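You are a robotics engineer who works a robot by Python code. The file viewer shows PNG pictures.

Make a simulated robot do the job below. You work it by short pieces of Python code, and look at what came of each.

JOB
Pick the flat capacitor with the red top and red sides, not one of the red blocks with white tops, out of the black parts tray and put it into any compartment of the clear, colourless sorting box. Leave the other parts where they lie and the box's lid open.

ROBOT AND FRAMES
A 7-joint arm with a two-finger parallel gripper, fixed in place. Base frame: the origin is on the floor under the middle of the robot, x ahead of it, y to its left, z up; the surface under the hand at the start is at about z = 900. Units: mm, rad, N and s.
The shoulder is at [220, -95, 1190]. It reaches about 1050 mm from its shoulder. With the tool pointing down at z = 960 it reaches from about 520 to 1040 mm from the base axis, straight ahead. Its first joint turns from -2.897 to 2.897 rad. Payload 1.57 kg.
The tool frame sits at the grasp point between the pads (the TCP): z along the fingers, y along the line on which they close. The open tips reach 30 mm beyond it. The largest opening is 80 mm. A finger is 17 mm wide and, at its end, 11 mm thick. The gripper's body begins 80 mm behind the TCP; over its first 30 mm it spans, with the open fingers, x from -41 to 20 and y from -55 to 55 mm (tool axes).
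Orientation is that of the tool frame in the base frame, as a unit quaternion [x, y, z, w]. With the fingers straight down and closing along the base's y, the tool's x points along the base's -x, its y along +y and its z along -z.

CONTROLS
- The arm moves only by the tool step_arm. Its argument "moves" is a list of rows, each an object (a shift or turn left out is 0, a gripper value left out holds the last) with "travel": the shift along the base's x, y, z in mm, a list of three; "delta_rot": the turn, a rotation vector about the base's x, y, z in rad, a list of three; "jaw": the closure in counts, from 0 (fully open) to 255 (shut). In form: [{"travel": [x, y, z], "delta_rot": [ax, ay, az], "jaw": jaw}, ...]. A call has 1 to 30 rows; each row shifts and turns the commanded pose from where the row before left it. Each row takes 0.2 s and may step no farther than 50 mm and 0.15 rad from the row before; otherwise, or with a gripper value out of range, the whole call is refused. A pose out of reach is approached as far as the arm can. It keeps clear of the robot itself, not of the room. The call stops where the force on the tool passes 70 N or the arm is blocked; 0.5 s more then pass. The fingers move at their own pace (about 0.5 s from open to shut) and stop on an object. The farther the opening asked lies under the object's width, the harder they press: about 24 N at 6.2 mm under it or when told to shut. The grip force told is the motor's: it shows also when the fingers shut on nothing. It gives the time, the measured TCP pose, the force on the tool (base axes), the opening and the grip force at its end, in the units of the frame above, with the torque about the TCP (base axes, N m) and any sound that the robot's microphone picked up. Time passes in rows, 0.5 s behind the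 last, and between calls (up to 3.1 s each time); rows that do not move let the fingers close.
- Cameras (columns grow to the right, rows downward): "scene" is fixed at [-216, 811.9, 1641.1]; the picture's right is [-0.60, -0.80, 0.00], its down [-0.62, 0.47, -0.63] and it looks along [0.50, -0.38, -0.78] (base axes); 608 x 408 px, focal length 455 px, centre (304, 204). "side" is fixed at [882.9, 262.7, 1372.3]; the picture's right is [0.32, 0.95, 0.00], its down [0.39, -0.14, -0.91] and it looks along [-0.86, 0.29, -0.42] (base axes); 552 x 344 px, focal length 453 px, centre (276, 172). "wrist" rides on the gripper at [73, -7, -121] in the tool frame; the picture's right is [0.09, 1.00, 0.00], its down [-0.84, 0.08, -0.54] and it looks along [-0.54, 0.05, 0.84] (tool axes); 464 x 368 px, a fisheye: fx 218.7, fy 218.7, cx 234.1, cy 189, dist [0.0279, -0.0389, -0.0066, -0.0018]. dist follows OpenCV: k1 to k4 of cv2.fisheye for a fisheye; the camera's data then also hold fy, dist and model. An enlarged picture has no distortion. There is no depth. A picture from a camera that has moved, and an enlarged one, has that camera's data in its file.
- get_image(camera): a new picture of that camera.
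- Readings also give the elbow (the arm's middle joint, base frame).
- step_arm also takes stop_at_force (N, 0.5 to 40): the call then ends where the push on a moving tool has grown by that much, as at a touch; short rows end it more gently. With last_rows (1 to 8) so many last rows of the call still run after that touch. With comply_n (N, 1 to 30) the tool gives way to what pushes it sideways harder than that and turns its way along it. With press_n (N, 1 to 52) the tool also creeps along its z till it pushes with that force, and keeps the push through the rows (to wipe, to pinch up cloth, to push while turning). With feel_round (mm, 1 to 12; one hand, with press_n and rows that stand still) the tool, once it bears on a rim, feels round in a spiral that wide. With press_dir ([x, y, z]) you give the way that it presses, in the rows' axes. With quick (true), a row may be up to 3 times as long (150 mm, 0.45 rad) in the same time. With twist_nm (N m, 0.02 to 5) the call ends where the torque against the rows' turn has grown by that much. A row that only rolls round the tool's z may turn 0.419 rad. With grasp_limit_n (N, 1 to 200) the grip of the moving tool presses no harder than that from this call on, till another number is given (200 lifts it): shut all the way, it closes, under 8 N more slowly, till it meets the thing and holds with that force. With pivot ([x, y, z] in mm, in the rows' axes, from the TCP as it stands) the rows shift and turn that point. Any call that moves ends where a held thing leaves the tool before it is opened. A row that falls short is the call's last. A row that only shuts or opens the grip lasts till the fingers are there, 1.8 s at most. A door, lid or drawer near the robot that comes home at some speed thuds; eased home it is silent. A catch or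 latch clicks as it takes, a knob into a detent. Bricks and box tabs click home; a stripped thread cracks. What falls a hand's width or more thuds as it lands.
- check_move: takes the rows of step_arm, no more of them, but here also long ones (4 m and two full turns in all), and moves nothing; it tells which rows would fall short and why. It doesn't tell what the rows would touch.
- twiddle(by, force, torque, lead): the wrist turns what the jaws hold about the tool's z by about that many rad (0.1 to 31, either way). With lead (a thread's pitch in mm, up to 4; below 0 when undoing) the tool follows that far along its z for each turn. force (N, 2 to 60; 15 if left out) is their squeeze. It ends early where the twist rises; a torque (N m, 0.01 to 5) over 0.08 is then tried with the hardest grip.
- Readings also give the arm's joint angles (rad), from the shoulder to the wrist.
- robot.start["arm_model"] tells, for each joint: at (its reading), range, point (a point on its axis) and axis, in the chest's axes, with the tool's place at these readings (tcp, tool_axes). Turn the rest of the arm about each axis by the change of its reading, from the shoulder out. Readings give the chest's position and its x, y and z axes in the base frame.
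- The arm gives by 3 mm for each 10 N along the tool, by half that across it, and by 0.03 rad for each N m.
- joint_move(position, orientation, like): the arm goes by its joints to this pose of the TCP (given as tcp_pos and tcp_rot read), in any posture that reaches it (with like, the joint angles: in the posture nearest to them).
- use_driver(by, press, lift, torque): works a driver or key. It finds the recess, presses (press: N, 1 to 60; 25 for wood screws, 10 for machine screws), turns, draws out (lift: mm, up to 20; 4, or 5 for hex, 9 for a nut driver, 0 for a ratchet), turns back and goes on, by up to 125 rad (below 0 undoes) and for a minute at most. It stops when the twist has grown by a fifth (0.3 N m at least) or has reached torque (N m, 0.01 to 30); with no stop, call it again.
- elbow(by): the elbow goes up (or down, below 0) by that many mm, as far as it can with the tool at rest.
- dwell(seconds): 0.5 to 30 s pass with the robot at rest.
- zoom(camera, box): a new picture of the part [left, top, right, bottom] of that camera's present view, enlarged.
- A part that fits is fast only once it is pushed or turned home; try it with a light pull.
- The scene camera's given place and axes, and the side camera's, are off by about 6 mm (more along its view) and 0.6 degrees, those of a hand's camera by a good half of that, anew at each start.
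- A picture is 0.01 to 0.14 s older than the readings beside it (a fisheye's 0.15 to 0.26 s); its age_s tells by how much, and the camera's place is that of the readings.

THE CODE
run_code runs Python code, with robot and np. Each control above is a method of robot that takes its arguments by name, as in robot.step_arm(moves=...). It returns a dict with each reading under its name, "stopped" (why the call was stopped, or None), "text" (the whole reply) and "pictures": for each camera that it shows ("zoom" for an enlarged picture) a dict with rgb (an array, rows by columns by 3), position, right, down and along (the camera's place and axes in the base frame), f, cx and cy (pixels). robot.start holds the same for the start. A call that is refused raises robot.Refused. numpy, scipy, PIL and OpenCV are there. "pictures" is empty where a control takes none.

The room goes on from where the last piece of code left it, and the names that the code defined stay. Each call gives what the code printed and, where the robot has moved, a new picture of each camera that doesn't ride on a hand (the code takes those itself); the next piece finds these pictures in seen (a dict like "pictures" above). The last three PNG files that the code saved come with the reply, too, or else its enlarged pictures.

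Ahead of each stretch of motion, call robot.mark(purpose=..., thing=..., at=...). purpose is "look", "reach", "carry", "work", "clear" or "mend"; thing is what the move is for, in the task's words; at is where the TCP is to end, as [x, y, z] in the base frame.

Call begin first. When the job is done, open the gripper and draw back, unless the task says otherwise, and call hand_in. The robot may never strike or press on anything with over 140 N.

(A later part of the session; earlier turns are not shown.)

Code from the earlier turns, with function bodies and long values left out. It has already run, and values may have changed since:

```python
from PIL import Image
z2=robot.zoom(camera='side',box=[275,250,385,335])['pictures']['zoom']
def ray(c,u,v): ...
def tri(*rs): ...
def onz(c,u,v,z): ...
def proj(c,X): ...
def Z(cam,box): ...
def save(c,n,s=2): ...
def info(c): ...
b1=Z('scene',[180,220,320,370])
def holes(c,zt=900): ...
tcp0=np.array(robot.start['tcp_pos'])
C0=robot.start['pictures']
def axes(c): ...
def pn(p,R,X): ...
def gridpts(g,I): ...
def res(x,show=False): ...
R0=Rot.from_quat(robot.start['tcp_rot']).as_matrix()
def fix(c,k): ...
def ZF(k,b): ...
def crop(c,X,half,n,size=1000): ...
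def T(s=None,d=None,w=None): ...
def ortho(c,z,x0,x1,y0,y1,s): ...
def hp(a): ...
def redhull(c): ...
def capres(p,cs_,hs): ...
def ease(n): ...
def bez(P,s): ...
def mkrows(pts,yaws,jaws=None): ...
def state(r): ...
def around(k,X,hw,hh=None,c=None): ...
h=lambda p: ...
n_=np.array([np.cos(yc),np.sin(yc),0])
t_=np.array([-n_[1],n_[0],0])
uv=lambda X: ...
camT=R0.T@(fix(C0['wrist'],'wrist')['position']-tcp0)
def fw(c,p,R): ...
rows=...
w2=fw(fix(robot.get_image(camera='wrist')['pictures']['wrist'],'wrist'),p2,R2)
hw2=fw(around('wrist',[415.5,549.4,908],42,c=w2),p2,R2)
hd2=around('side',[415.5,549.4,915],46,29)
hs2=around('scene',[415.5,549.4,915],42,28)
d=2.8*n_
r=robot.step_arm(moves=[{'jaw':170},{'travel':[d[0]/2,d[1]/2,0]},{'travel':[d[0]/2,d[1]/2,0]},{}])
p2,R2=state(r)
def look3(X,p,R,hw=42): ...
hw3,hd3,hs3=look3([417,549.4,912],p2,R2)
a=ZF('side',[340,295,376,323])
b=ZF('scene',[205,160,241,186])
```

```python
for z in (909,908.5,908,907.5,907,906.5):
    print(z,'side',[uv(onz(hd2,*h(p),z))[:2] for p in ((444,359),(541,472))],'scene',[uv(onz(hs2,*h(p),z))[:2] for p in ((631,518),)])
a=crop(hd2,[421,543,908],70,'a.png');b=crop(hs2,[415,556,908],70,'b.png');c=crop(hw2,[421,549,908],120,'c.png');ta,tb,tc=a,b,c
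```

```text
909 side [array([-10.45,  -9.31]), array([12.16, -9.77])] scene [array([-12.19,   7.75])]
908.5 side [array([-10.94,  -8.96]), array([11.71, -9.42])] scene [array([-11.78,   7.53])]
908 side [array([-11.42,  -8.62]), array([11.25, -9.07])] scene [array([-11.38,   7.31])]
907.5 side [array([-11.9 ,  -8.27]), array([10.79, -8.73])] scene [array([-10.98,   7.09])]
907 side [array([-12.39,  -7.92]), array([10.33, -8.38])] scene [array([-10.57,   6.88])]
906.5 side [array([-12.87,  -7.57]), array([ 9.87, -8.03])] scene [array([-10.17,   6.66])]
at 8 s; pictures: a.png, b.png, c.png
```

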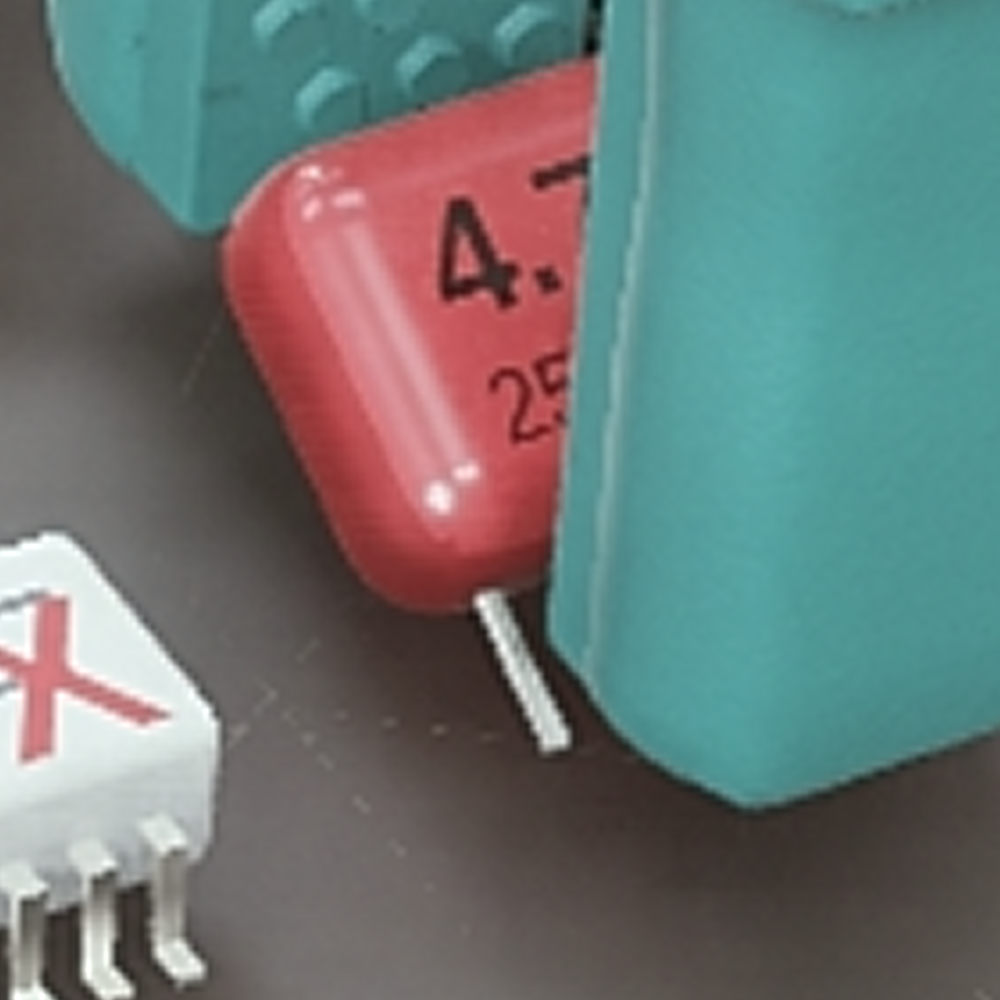

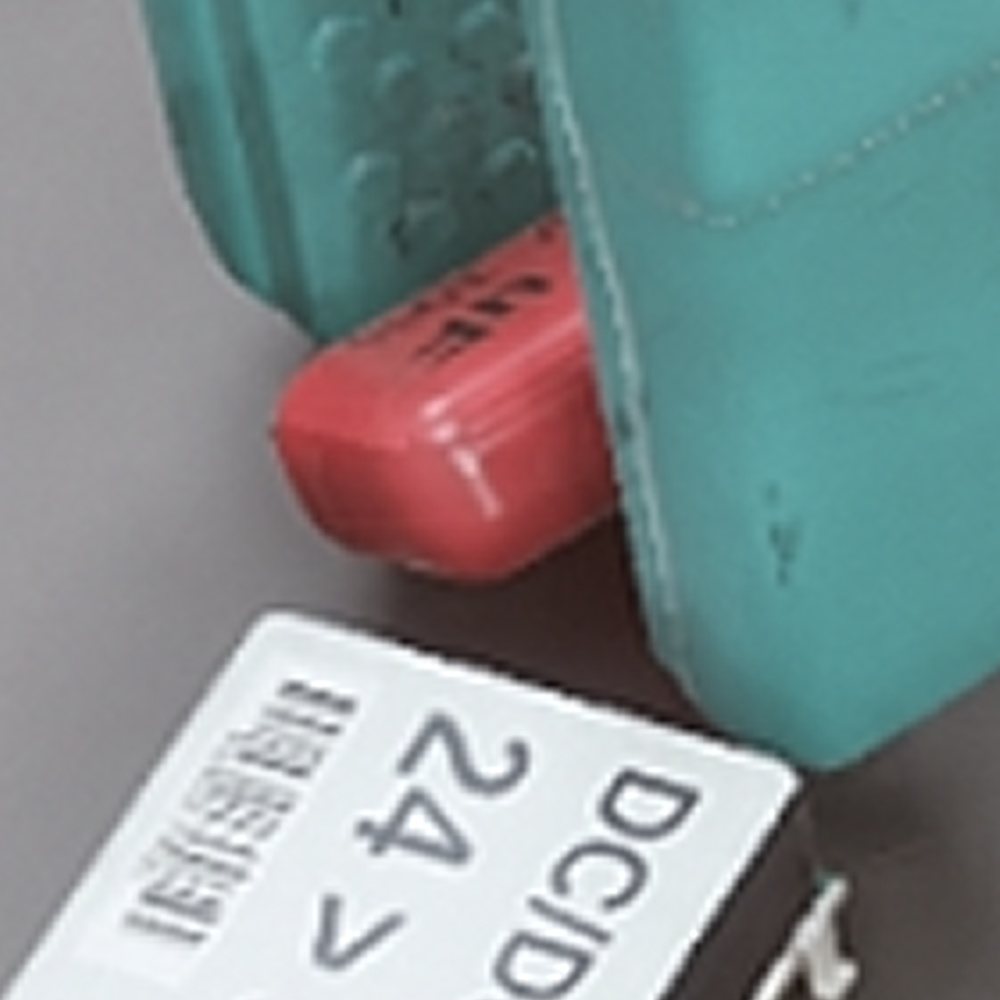

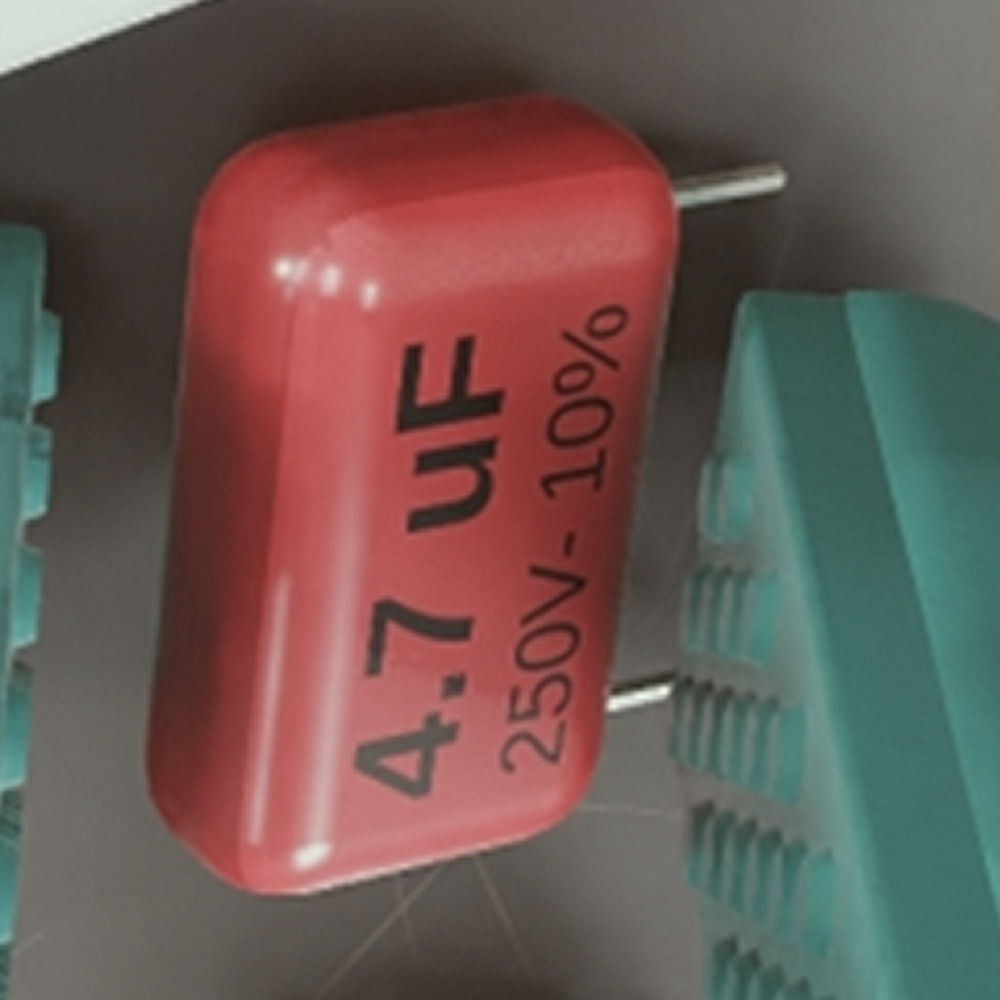

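```python
d=0.7*t_-0.3*n_
robot.mark(purpose='reach',thing='flat red capacitor',at=[float(v) for v in p2+d+[0,0,-3]])
r=robot.step_arm(moves=[{'travel':[d[0]*.6,d[1]*.6,-1.2]},{'travel':[d[0]*.4,d[1]*.4,-1.1]},{'travel':[0,0,-0.7]}],stop_at_force=4);p2,R2=state(r)
if p2[2]<936:
    r=robot.step_arm(moves=[{'jaw':255}],grasp_limit_n=10);p2,R2=state(r);print(r['text'])
hw3,hd3,hs3=look3([417,549.4,912],p2,R2)
```

```text
stopped None tcp [419.2 550.2 935.1] tip [419.25 549.99 905.1 ] rotvec from start [-0.0044 -0.0066 -1.476 ] F [0.1, 0.0, -0.7] open 26.4 grip 0.0
stopped None tcp [419.1 550.2 935. ] tip [419.23 550.16 905.  ] rotvec from start [ 0.0022 -0.0044 -1.476 ] F [0.3, -0.2, 0.0] open 20.7 grip 9.2
time_s: 10.1
tcp_pos: [419.1, 550.2, 935.0]
tcp_rot: [0.673, 0.74, 0.001, 0.002]
contact_force: [0.3, -0.2, 0.0]
mean force: [0.06, 0.06, -0.16]
torque: [0.02, -0.02, 0.0]
opening: 20.7
grip_force: 9.2
joint angles: [-1.459, 0.974, -0.304, 1.424, 0.101, 0.929, 2.267]
elbow: [273.1, 279.9, 1403.5]
joints allow a turn about the tool's z of: [1.92, -5.934]
chest position: [220.6, 1.4, 1190.0]
chest axes: [[1.0, 0.0, -0.0007], [0.0, 1.0, -0.001], [0.0007, 0.001, 1.0]]
at 10 s; pictures: scene, side, a.png, b.png, c.png
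```

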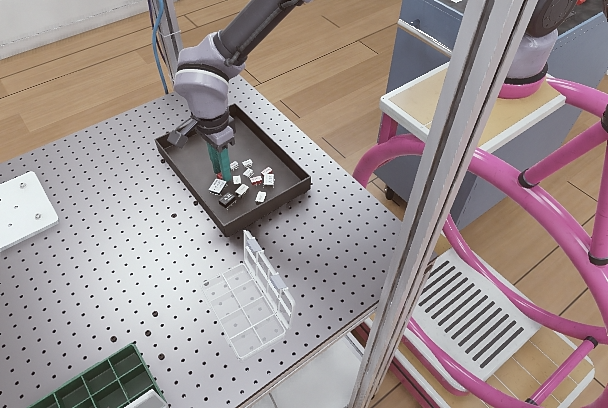

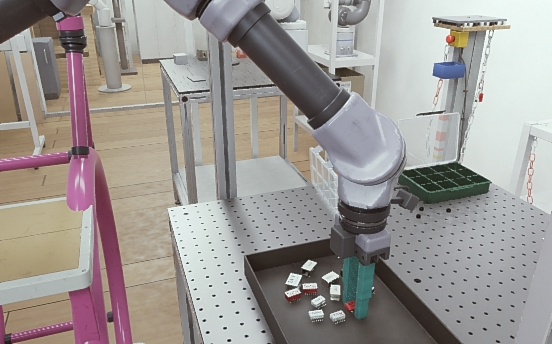

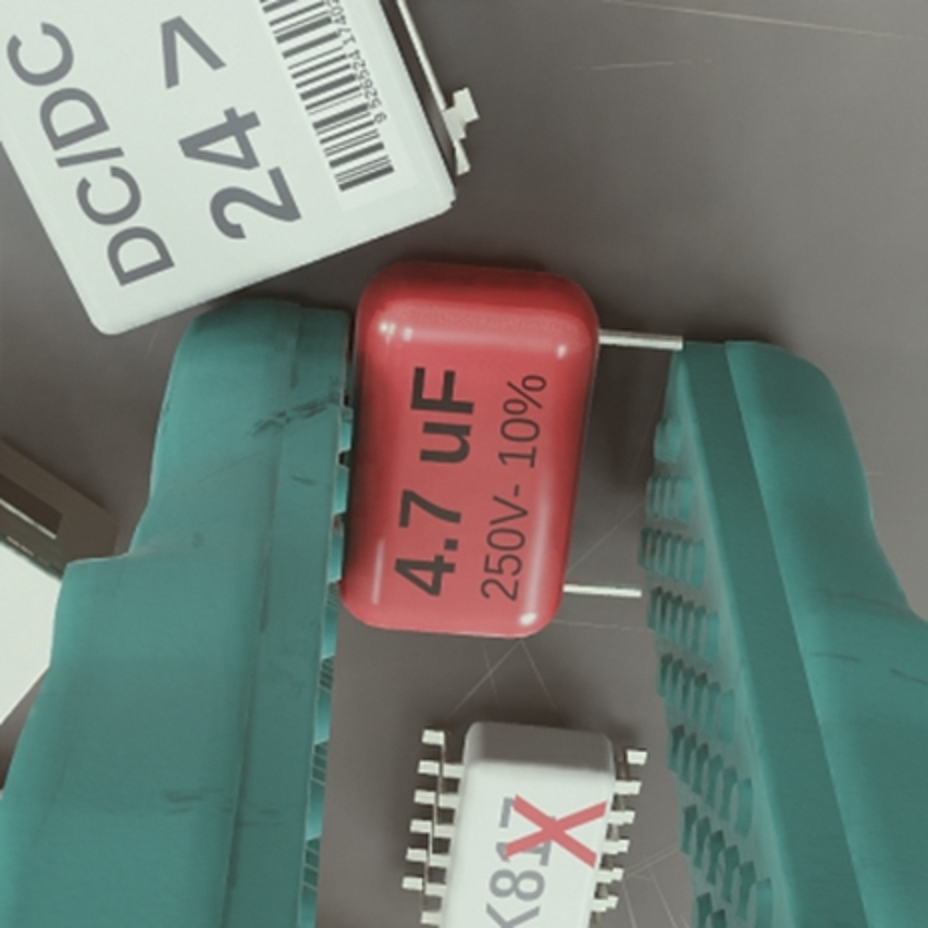

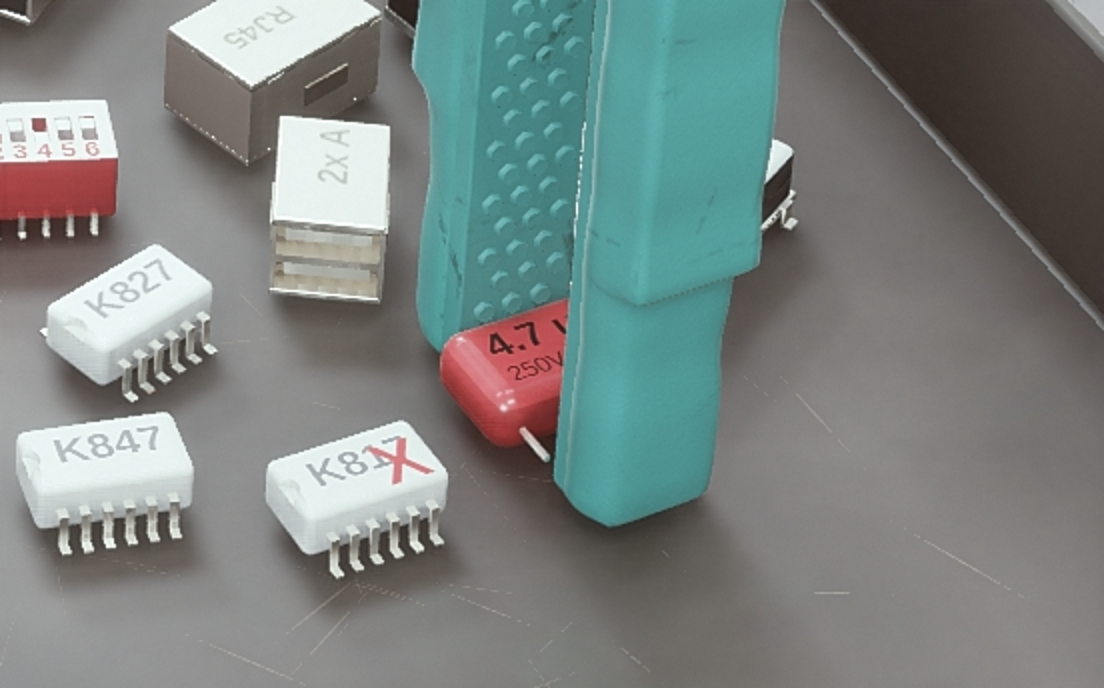

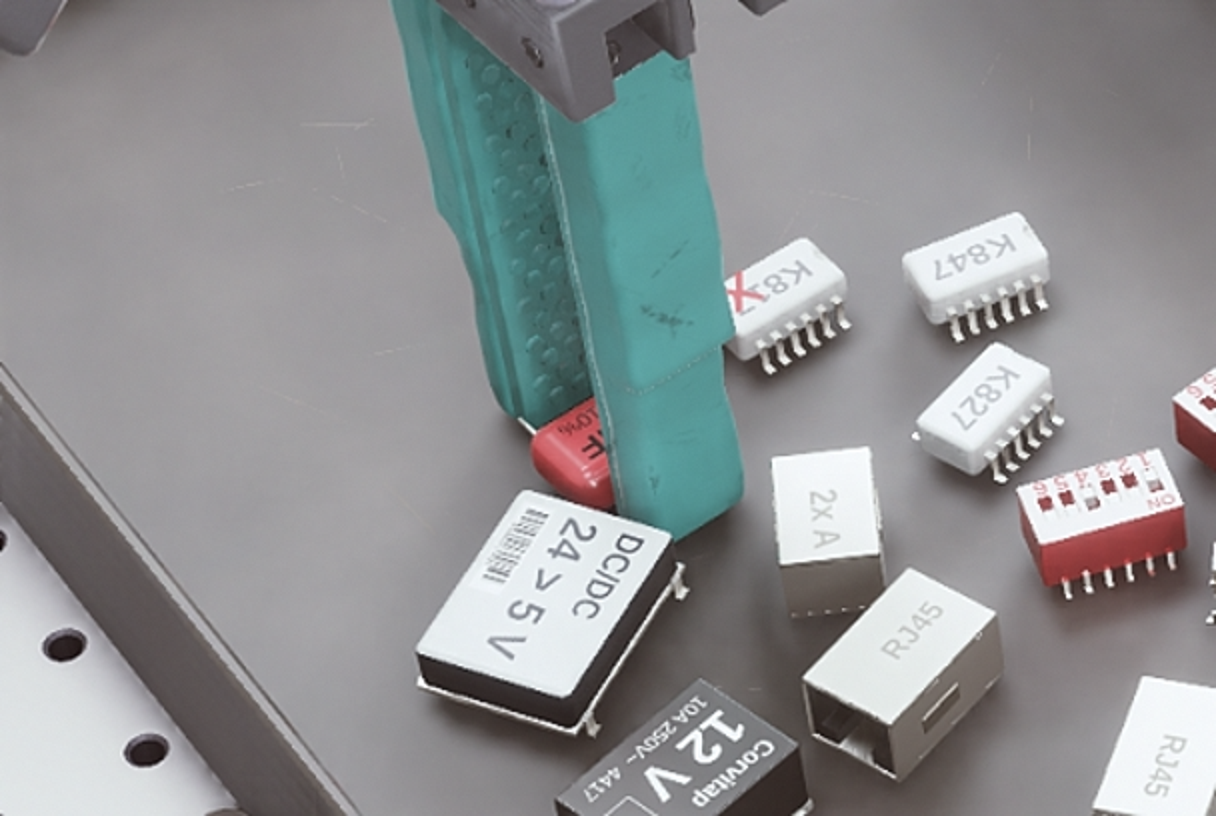

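```python
print('tray rim',tri(ray(fix(C0['scene'],'scene'),222.5,230),ray(fix(C0['side'],'side'),356,234)))
goal=np.array([180.2,702.2,970.])
ctrl=[p2,p2+[0,0,70],p2+[0,0,115],[310,702,1040],[180.2,702.2,1030],goal]
s=ease(22);pts=[bez(ctrl,t) for t in s]
yw=np.r_[np.zeros(5),ease(16),1]*(-0.19)
rows=mkrows(pts,yw);print(np.round(pts).tolist());ck=robot.check_move(moves=rows)['text'];print(ck)
if 'every row' in ck:
    robot.mark(purpose='carry',thing='flat red capacitor',at=[180.2,702.2,956.])
    r=robot.step_arm(moves=rows);p3,R3=state(r);print(r['text'])
    hw4,hd4,hs4=look3([180.2,702.2,930],p3,R3,52)
```

```text
tray rim (array([272.5, 630.4, 933.2]), [1.8, 1.8])
[[419.0, 550.0, 935.0], [419.0, 550.0, 937.0], [419.0, 550.0, 943.0], [419.0, 550.0, 952.0], [418.0, 551.0, 963.0], [417.0, 553.0, 976.0], [414.0, 557.0, 989.0], [407.0, 564.0, 1002.0], [397.0, 575.0, 1012.0], [383.0, 590.0, 1021.0], [363.0, 607.0, 1027.0], [340.0, 626.0, 1031.0], [314.0, 645.0, 1031.0], [286.0, 663.0, 1029.0], [259.0, 677.0, 1025.0], [235.0, 688.0, 1018.0], [215.0, 695.0, 1011.0], [199.0, 699.0, 1002.0], [189.0, 701.0, 993.0], [183.0, 702.0, 984.0], [181.0, 702.0, 977.0], [180.0, 702.0, 972.0], [180.0, 702.0, 970.0]]
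every row is in reach
stopped None tcp [180.  702.3 969.6] tip [179.99 702.13 939.6 ] rotvec from start [-0.0045 -0.0045 -1.6599] F [0.0, -0.3, -0.7] open 20.7 grip 9.1
time_s: 14.8
tcp_pos: [180.0, 702.3, 969.6]
tcp_rot: [0.738, 0.675, -0.002, 0.002]
contact_force: [0.0, -0.3, -0.7]
torque: [-0.01, 0.01, 0.03]
opening: 20.7
grip_force: 9.1
joint angles: [-1.745, 1.255, -0.394, 0.703, -0.026, 1.466, 2.716]
elbow: [161.4, 324.0, 1287.9]
joints allow a turn about the tool's z of: [0.349, -6.109]
chest position: [220.5, 2.8, 1189.9]
chest axes: [[1.0, 0.0, -0.0005], [0.0, 1.0, -0.0012], [0.0005, 0.0012, 1.0]]
at 15 s; pictures: scene, side, a.png, b.png, c.png
```

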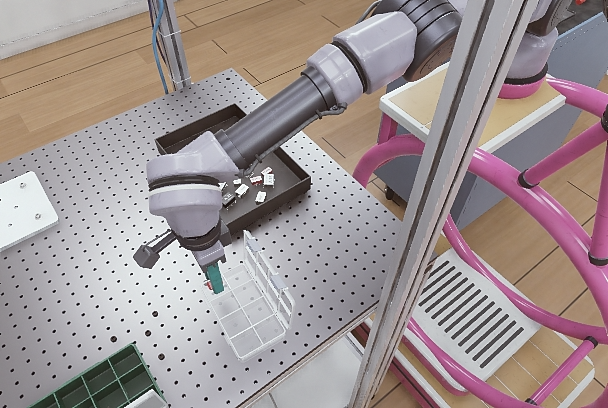

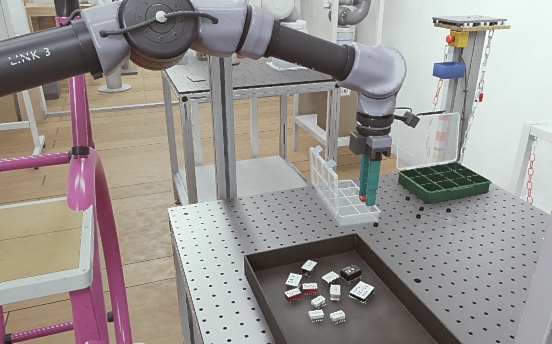

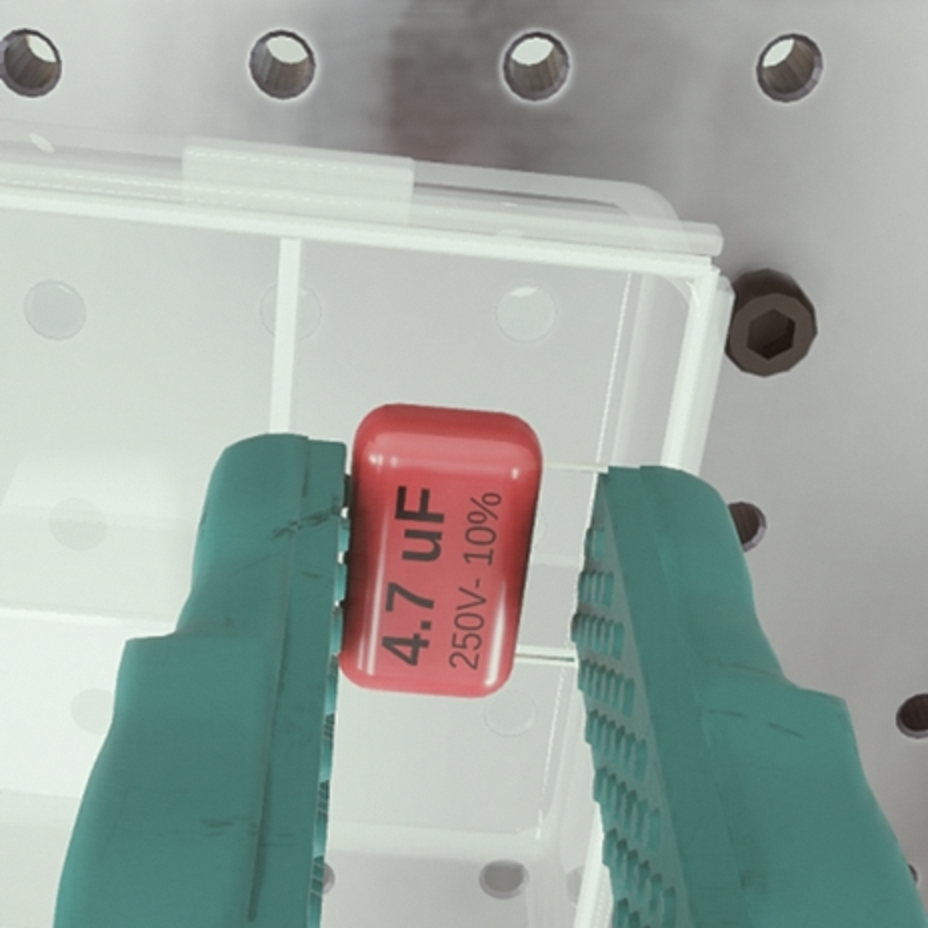

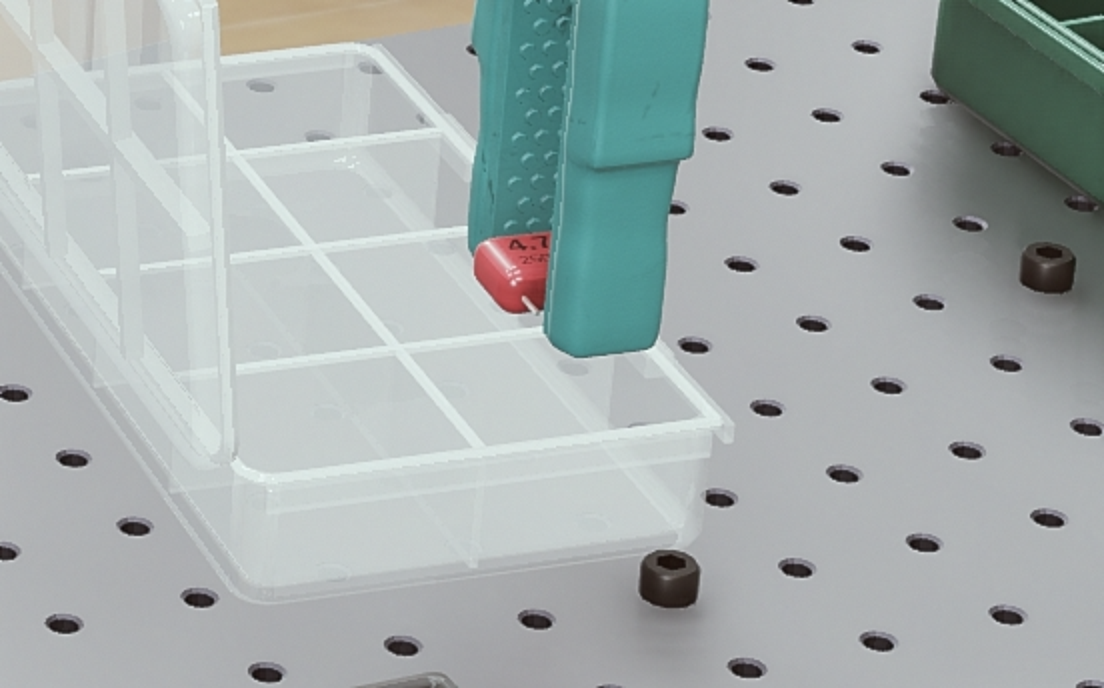

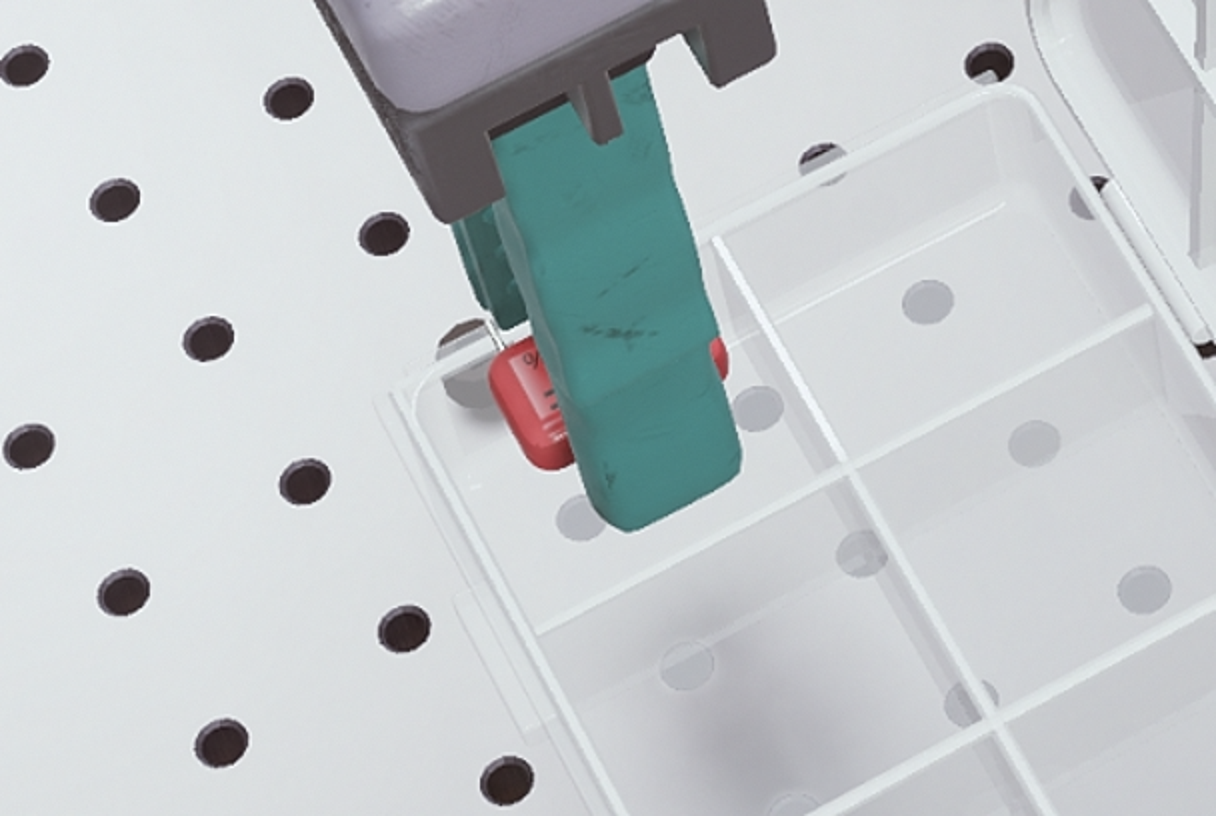

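```python
print('tip corner',tri(ray(hw4,*h((607,467))),ray(hs4,*h((506,331)))))
print('lead2 tip',tri(ray(hw4,*h((606,469))),ray(hs4,*h((487,320)))))
print('lead1 root',tri(ray(hw4,*h((515,654))),ray(hd4,*h((524,298)))))
for z in (941,940,939,938):print(z,onz(hs4,*h((506,331)),z).round(1),onz(hd4,*h((545,331)),z).round(1))
print('rim wrist',[onz(hw4,*h(p),924.5).round(1) for p in ((301,239),(700,280),(290,430),(662,460))])
print('rim tri',tri(ray(hw4,*h((291,238))),ray(hs4,*h((539,630)))),tri(ray(hd4,*h((482,447))),ray(hs4,*h((714,236)))))
print('cap wrist',[onz(hw4,*h(p),943).round(1) for p in ((347,540),(606,469),(575,659))])
```

```text
tip corner (array([192.5, 708.7, 938.3]), [0.0, 0.0])
lead2 tip (array([191.9, 710.7, 943.6]), [0.2, 0.2])
lead1 root (array([184.3, 692.9, 944.5]), [0.6, 0.6])
941 [190.9 709.1 941. ] [189.5 693.7 941. ]
940 [191.5 708.9 940. ] [187.9 694.7 940. ]
939 [192.1 708.8 939. ] [186.3 695.7 939. ]
938 [192.7 708.6 938. ] [184.7 696.7 938. ]
rim wrist [array([165.4, 724.4, 924.5]), array([201.3, 720.9, 924.5]), array([163.8, 706.2, 924.5]), array([199.2, 703.3, 924.5])]
rim tri (array([164.4, 723.4, 922.3]), [0.3, 0.3]) (array([196.3, 679.5, 925. ]), [0.2, 0.2])
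cap wrist [array([169.8, 703.8, 943. ]), array([191.9, 710.6, 943. ]), array([190.2, 692. , 943. ])]
at 15 s; pictures: none, as the robot has not moved
```

```python
robot.mark(purpose='carry',thing='flat red capacitor',at=[180.5,702.2,956.8])
r=robot.step_arm(moves=[{'travel':[0.2,0,-3]},{'travel':[0.2,0,-4]},{'travel':[0,0,-3]},{'travel':[0,0,-1.8]},{'travel':[0,0,-1.0]}],stop_at_force=3);p3,R3=state(r)
if p3[2]<960 and r['opening']>18:
    robot.mark(purpose='clear',thing='flat red capacitor',at=[float(v) for v in p3])
    r=robot.step_arm(moves=[{'jaw':150}]);p3,R3=state(r);print(r['text'])
hw4,hd4,hs4=look3([180.2,702.2,915],p3,R3,52)
```

```text
stopped None tcp [180.  700.7 957.8] tip [179.91 700.62 927.8 ] rotvec from start [-0.0045 -0.     -1.6571] F [-0.2, -0.4, 0.5] open 20.7 grip 9.1
stopped None tcp [179.8 701.  957.7] tip [179.75 700.87 927.7 ] rotvec from start [-0.0045 -0.0022 -1.6571] F [-0.2, 0.0, 0.4] open 32.3 grip 0.1
time_s: 16.9
tcp_pos: [179.8, 701.0, 957.7]
tcp_rot: [0.737, 0.676, -0.002, 0.001]
contact_force: [-0.2, 0.0, 0.4]
mean force: [-0.21, -0.08, 0.0]
torque: [0.03, -0.01, 0.01]
opening: 32.3
grip_force: 0.1
joint angles: [-1.745, 1.265, -0.389, 0.716, -0.014, 1.438, 2.723]
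elbow: [158.1, 328.0, 1285.8]
joints allow a turn about the tool's z of: [0.349, -6.109]
chest position: [220.6, 2.8, 1189.9]
chest axes: [[1.0, 0.0, -0.0005], [0.0, 1.0, -0.0012], [0.0005, 0.0012, 1.0]]
at 17 s; pictures: scene, side, a.png, b.png, c.png
```

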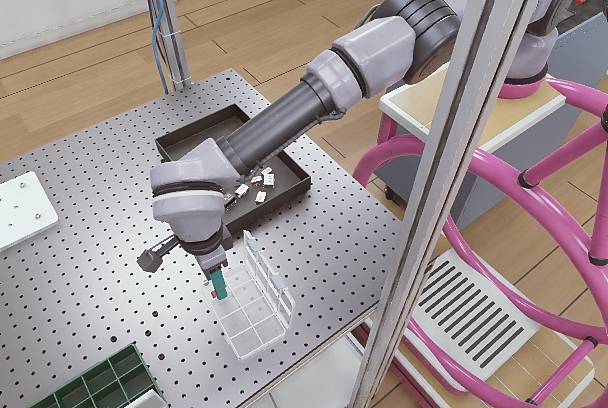

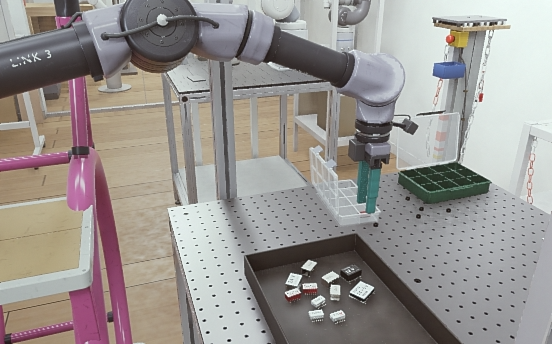

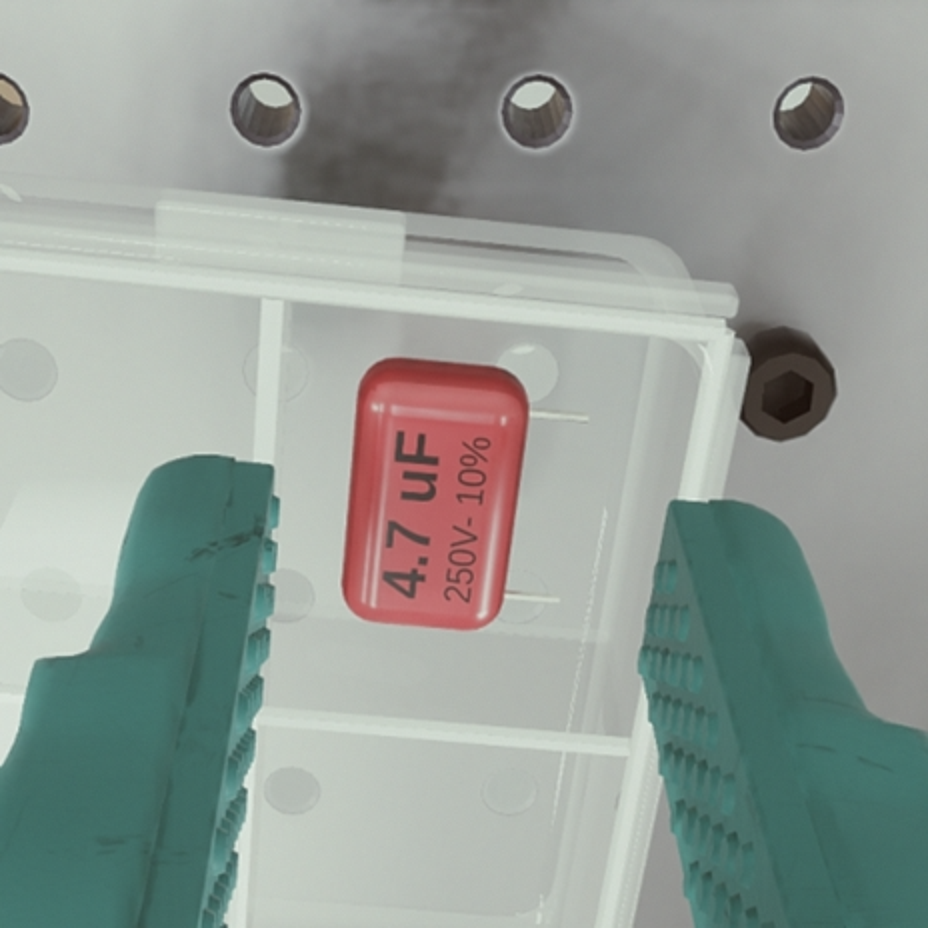

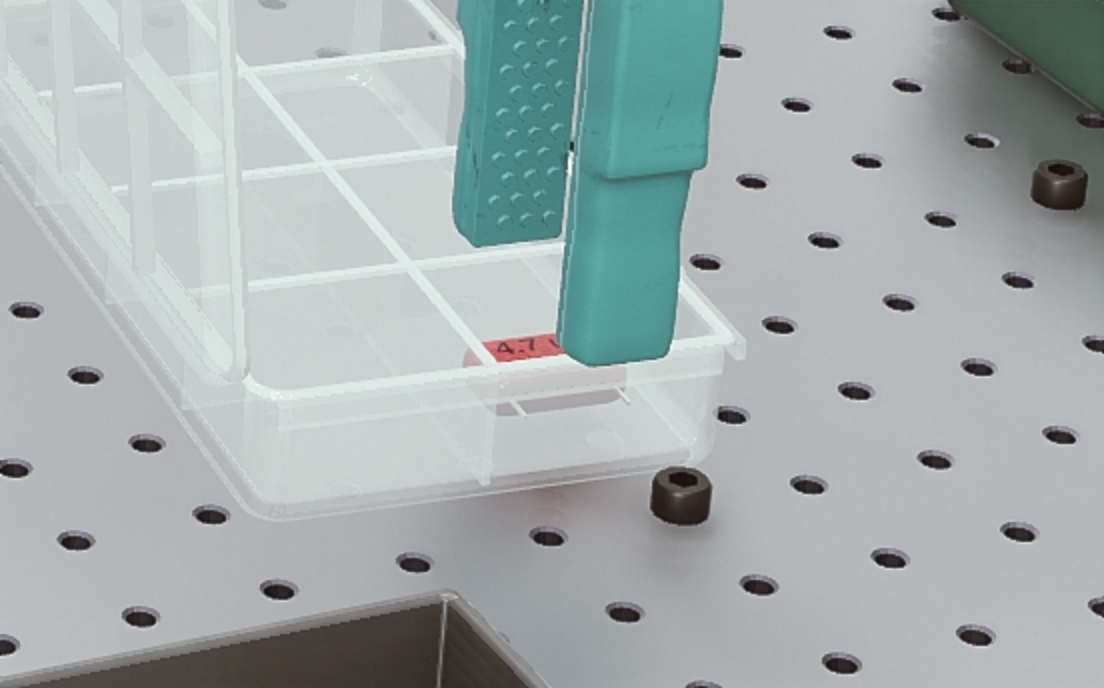

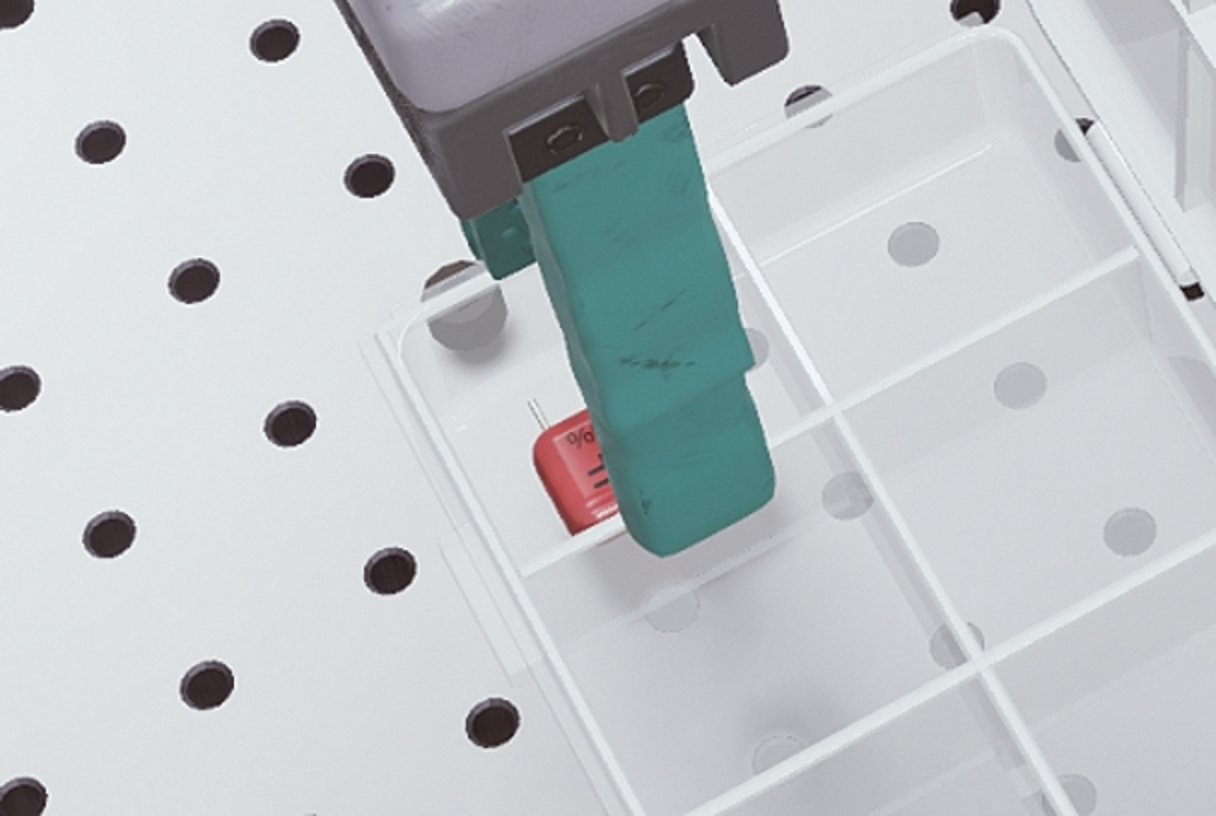

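```python
end=p3+[40,0,150]
pts=[bez([p3,p3+[0,0,80],end],t) for t in ease(9)]
rows=mkrows(pts,np.zeros(10),[150,150,150]+[0]*7);ck=robot.check_move(moves=rows)['text'];print(ck)
if 'every row' in ck:
    robot.mark(purpose='clear',thing='clear sorting box',at=[float(v) for v in end])
    r=robot.step_arm(moves=rows);state(r)
e1=Z('scene',[180,220,320,370]);e2=Z('side',[275,250,385,335])
Image.fromarray(np.hstack([b1['rgb'],e1['rgb']])).save('a.png');Image.fromarray(np.hstack([z2['rgb'],e2['rgb']])).save('b.png')
```

```text
every row is in reach
stopped None tcp [ 221.6  700.  1107.3] tip [ 221.68  700.   1077.3 ] rotvec from start [ 0.0022 -0.0022 -1.6599] F [-0.2, 0.4, 0.1] open 80.2 grip 0.0
at 19 s; pictures: scene, side, a.png, b.png
```

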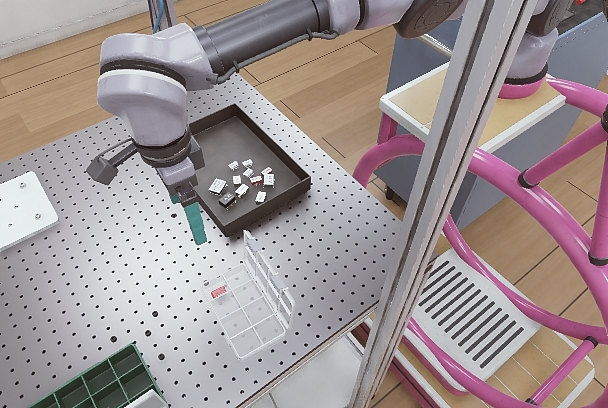

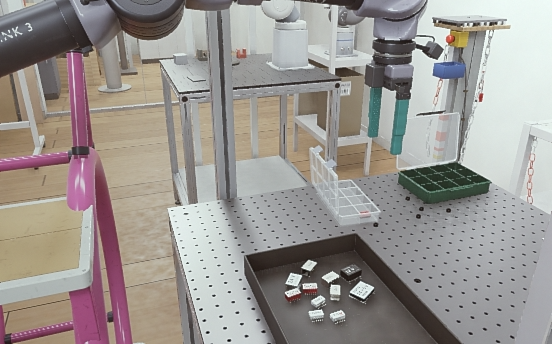

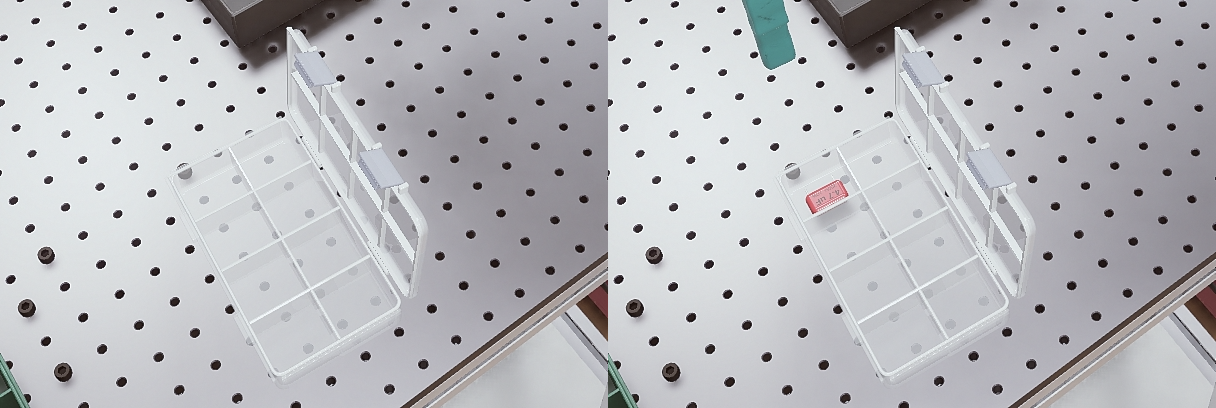

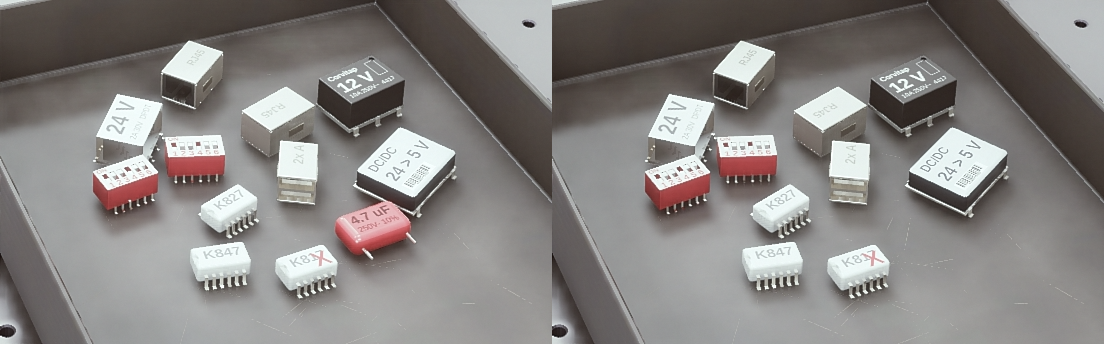

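Request:
hand_in()

```text
Handed in.
```

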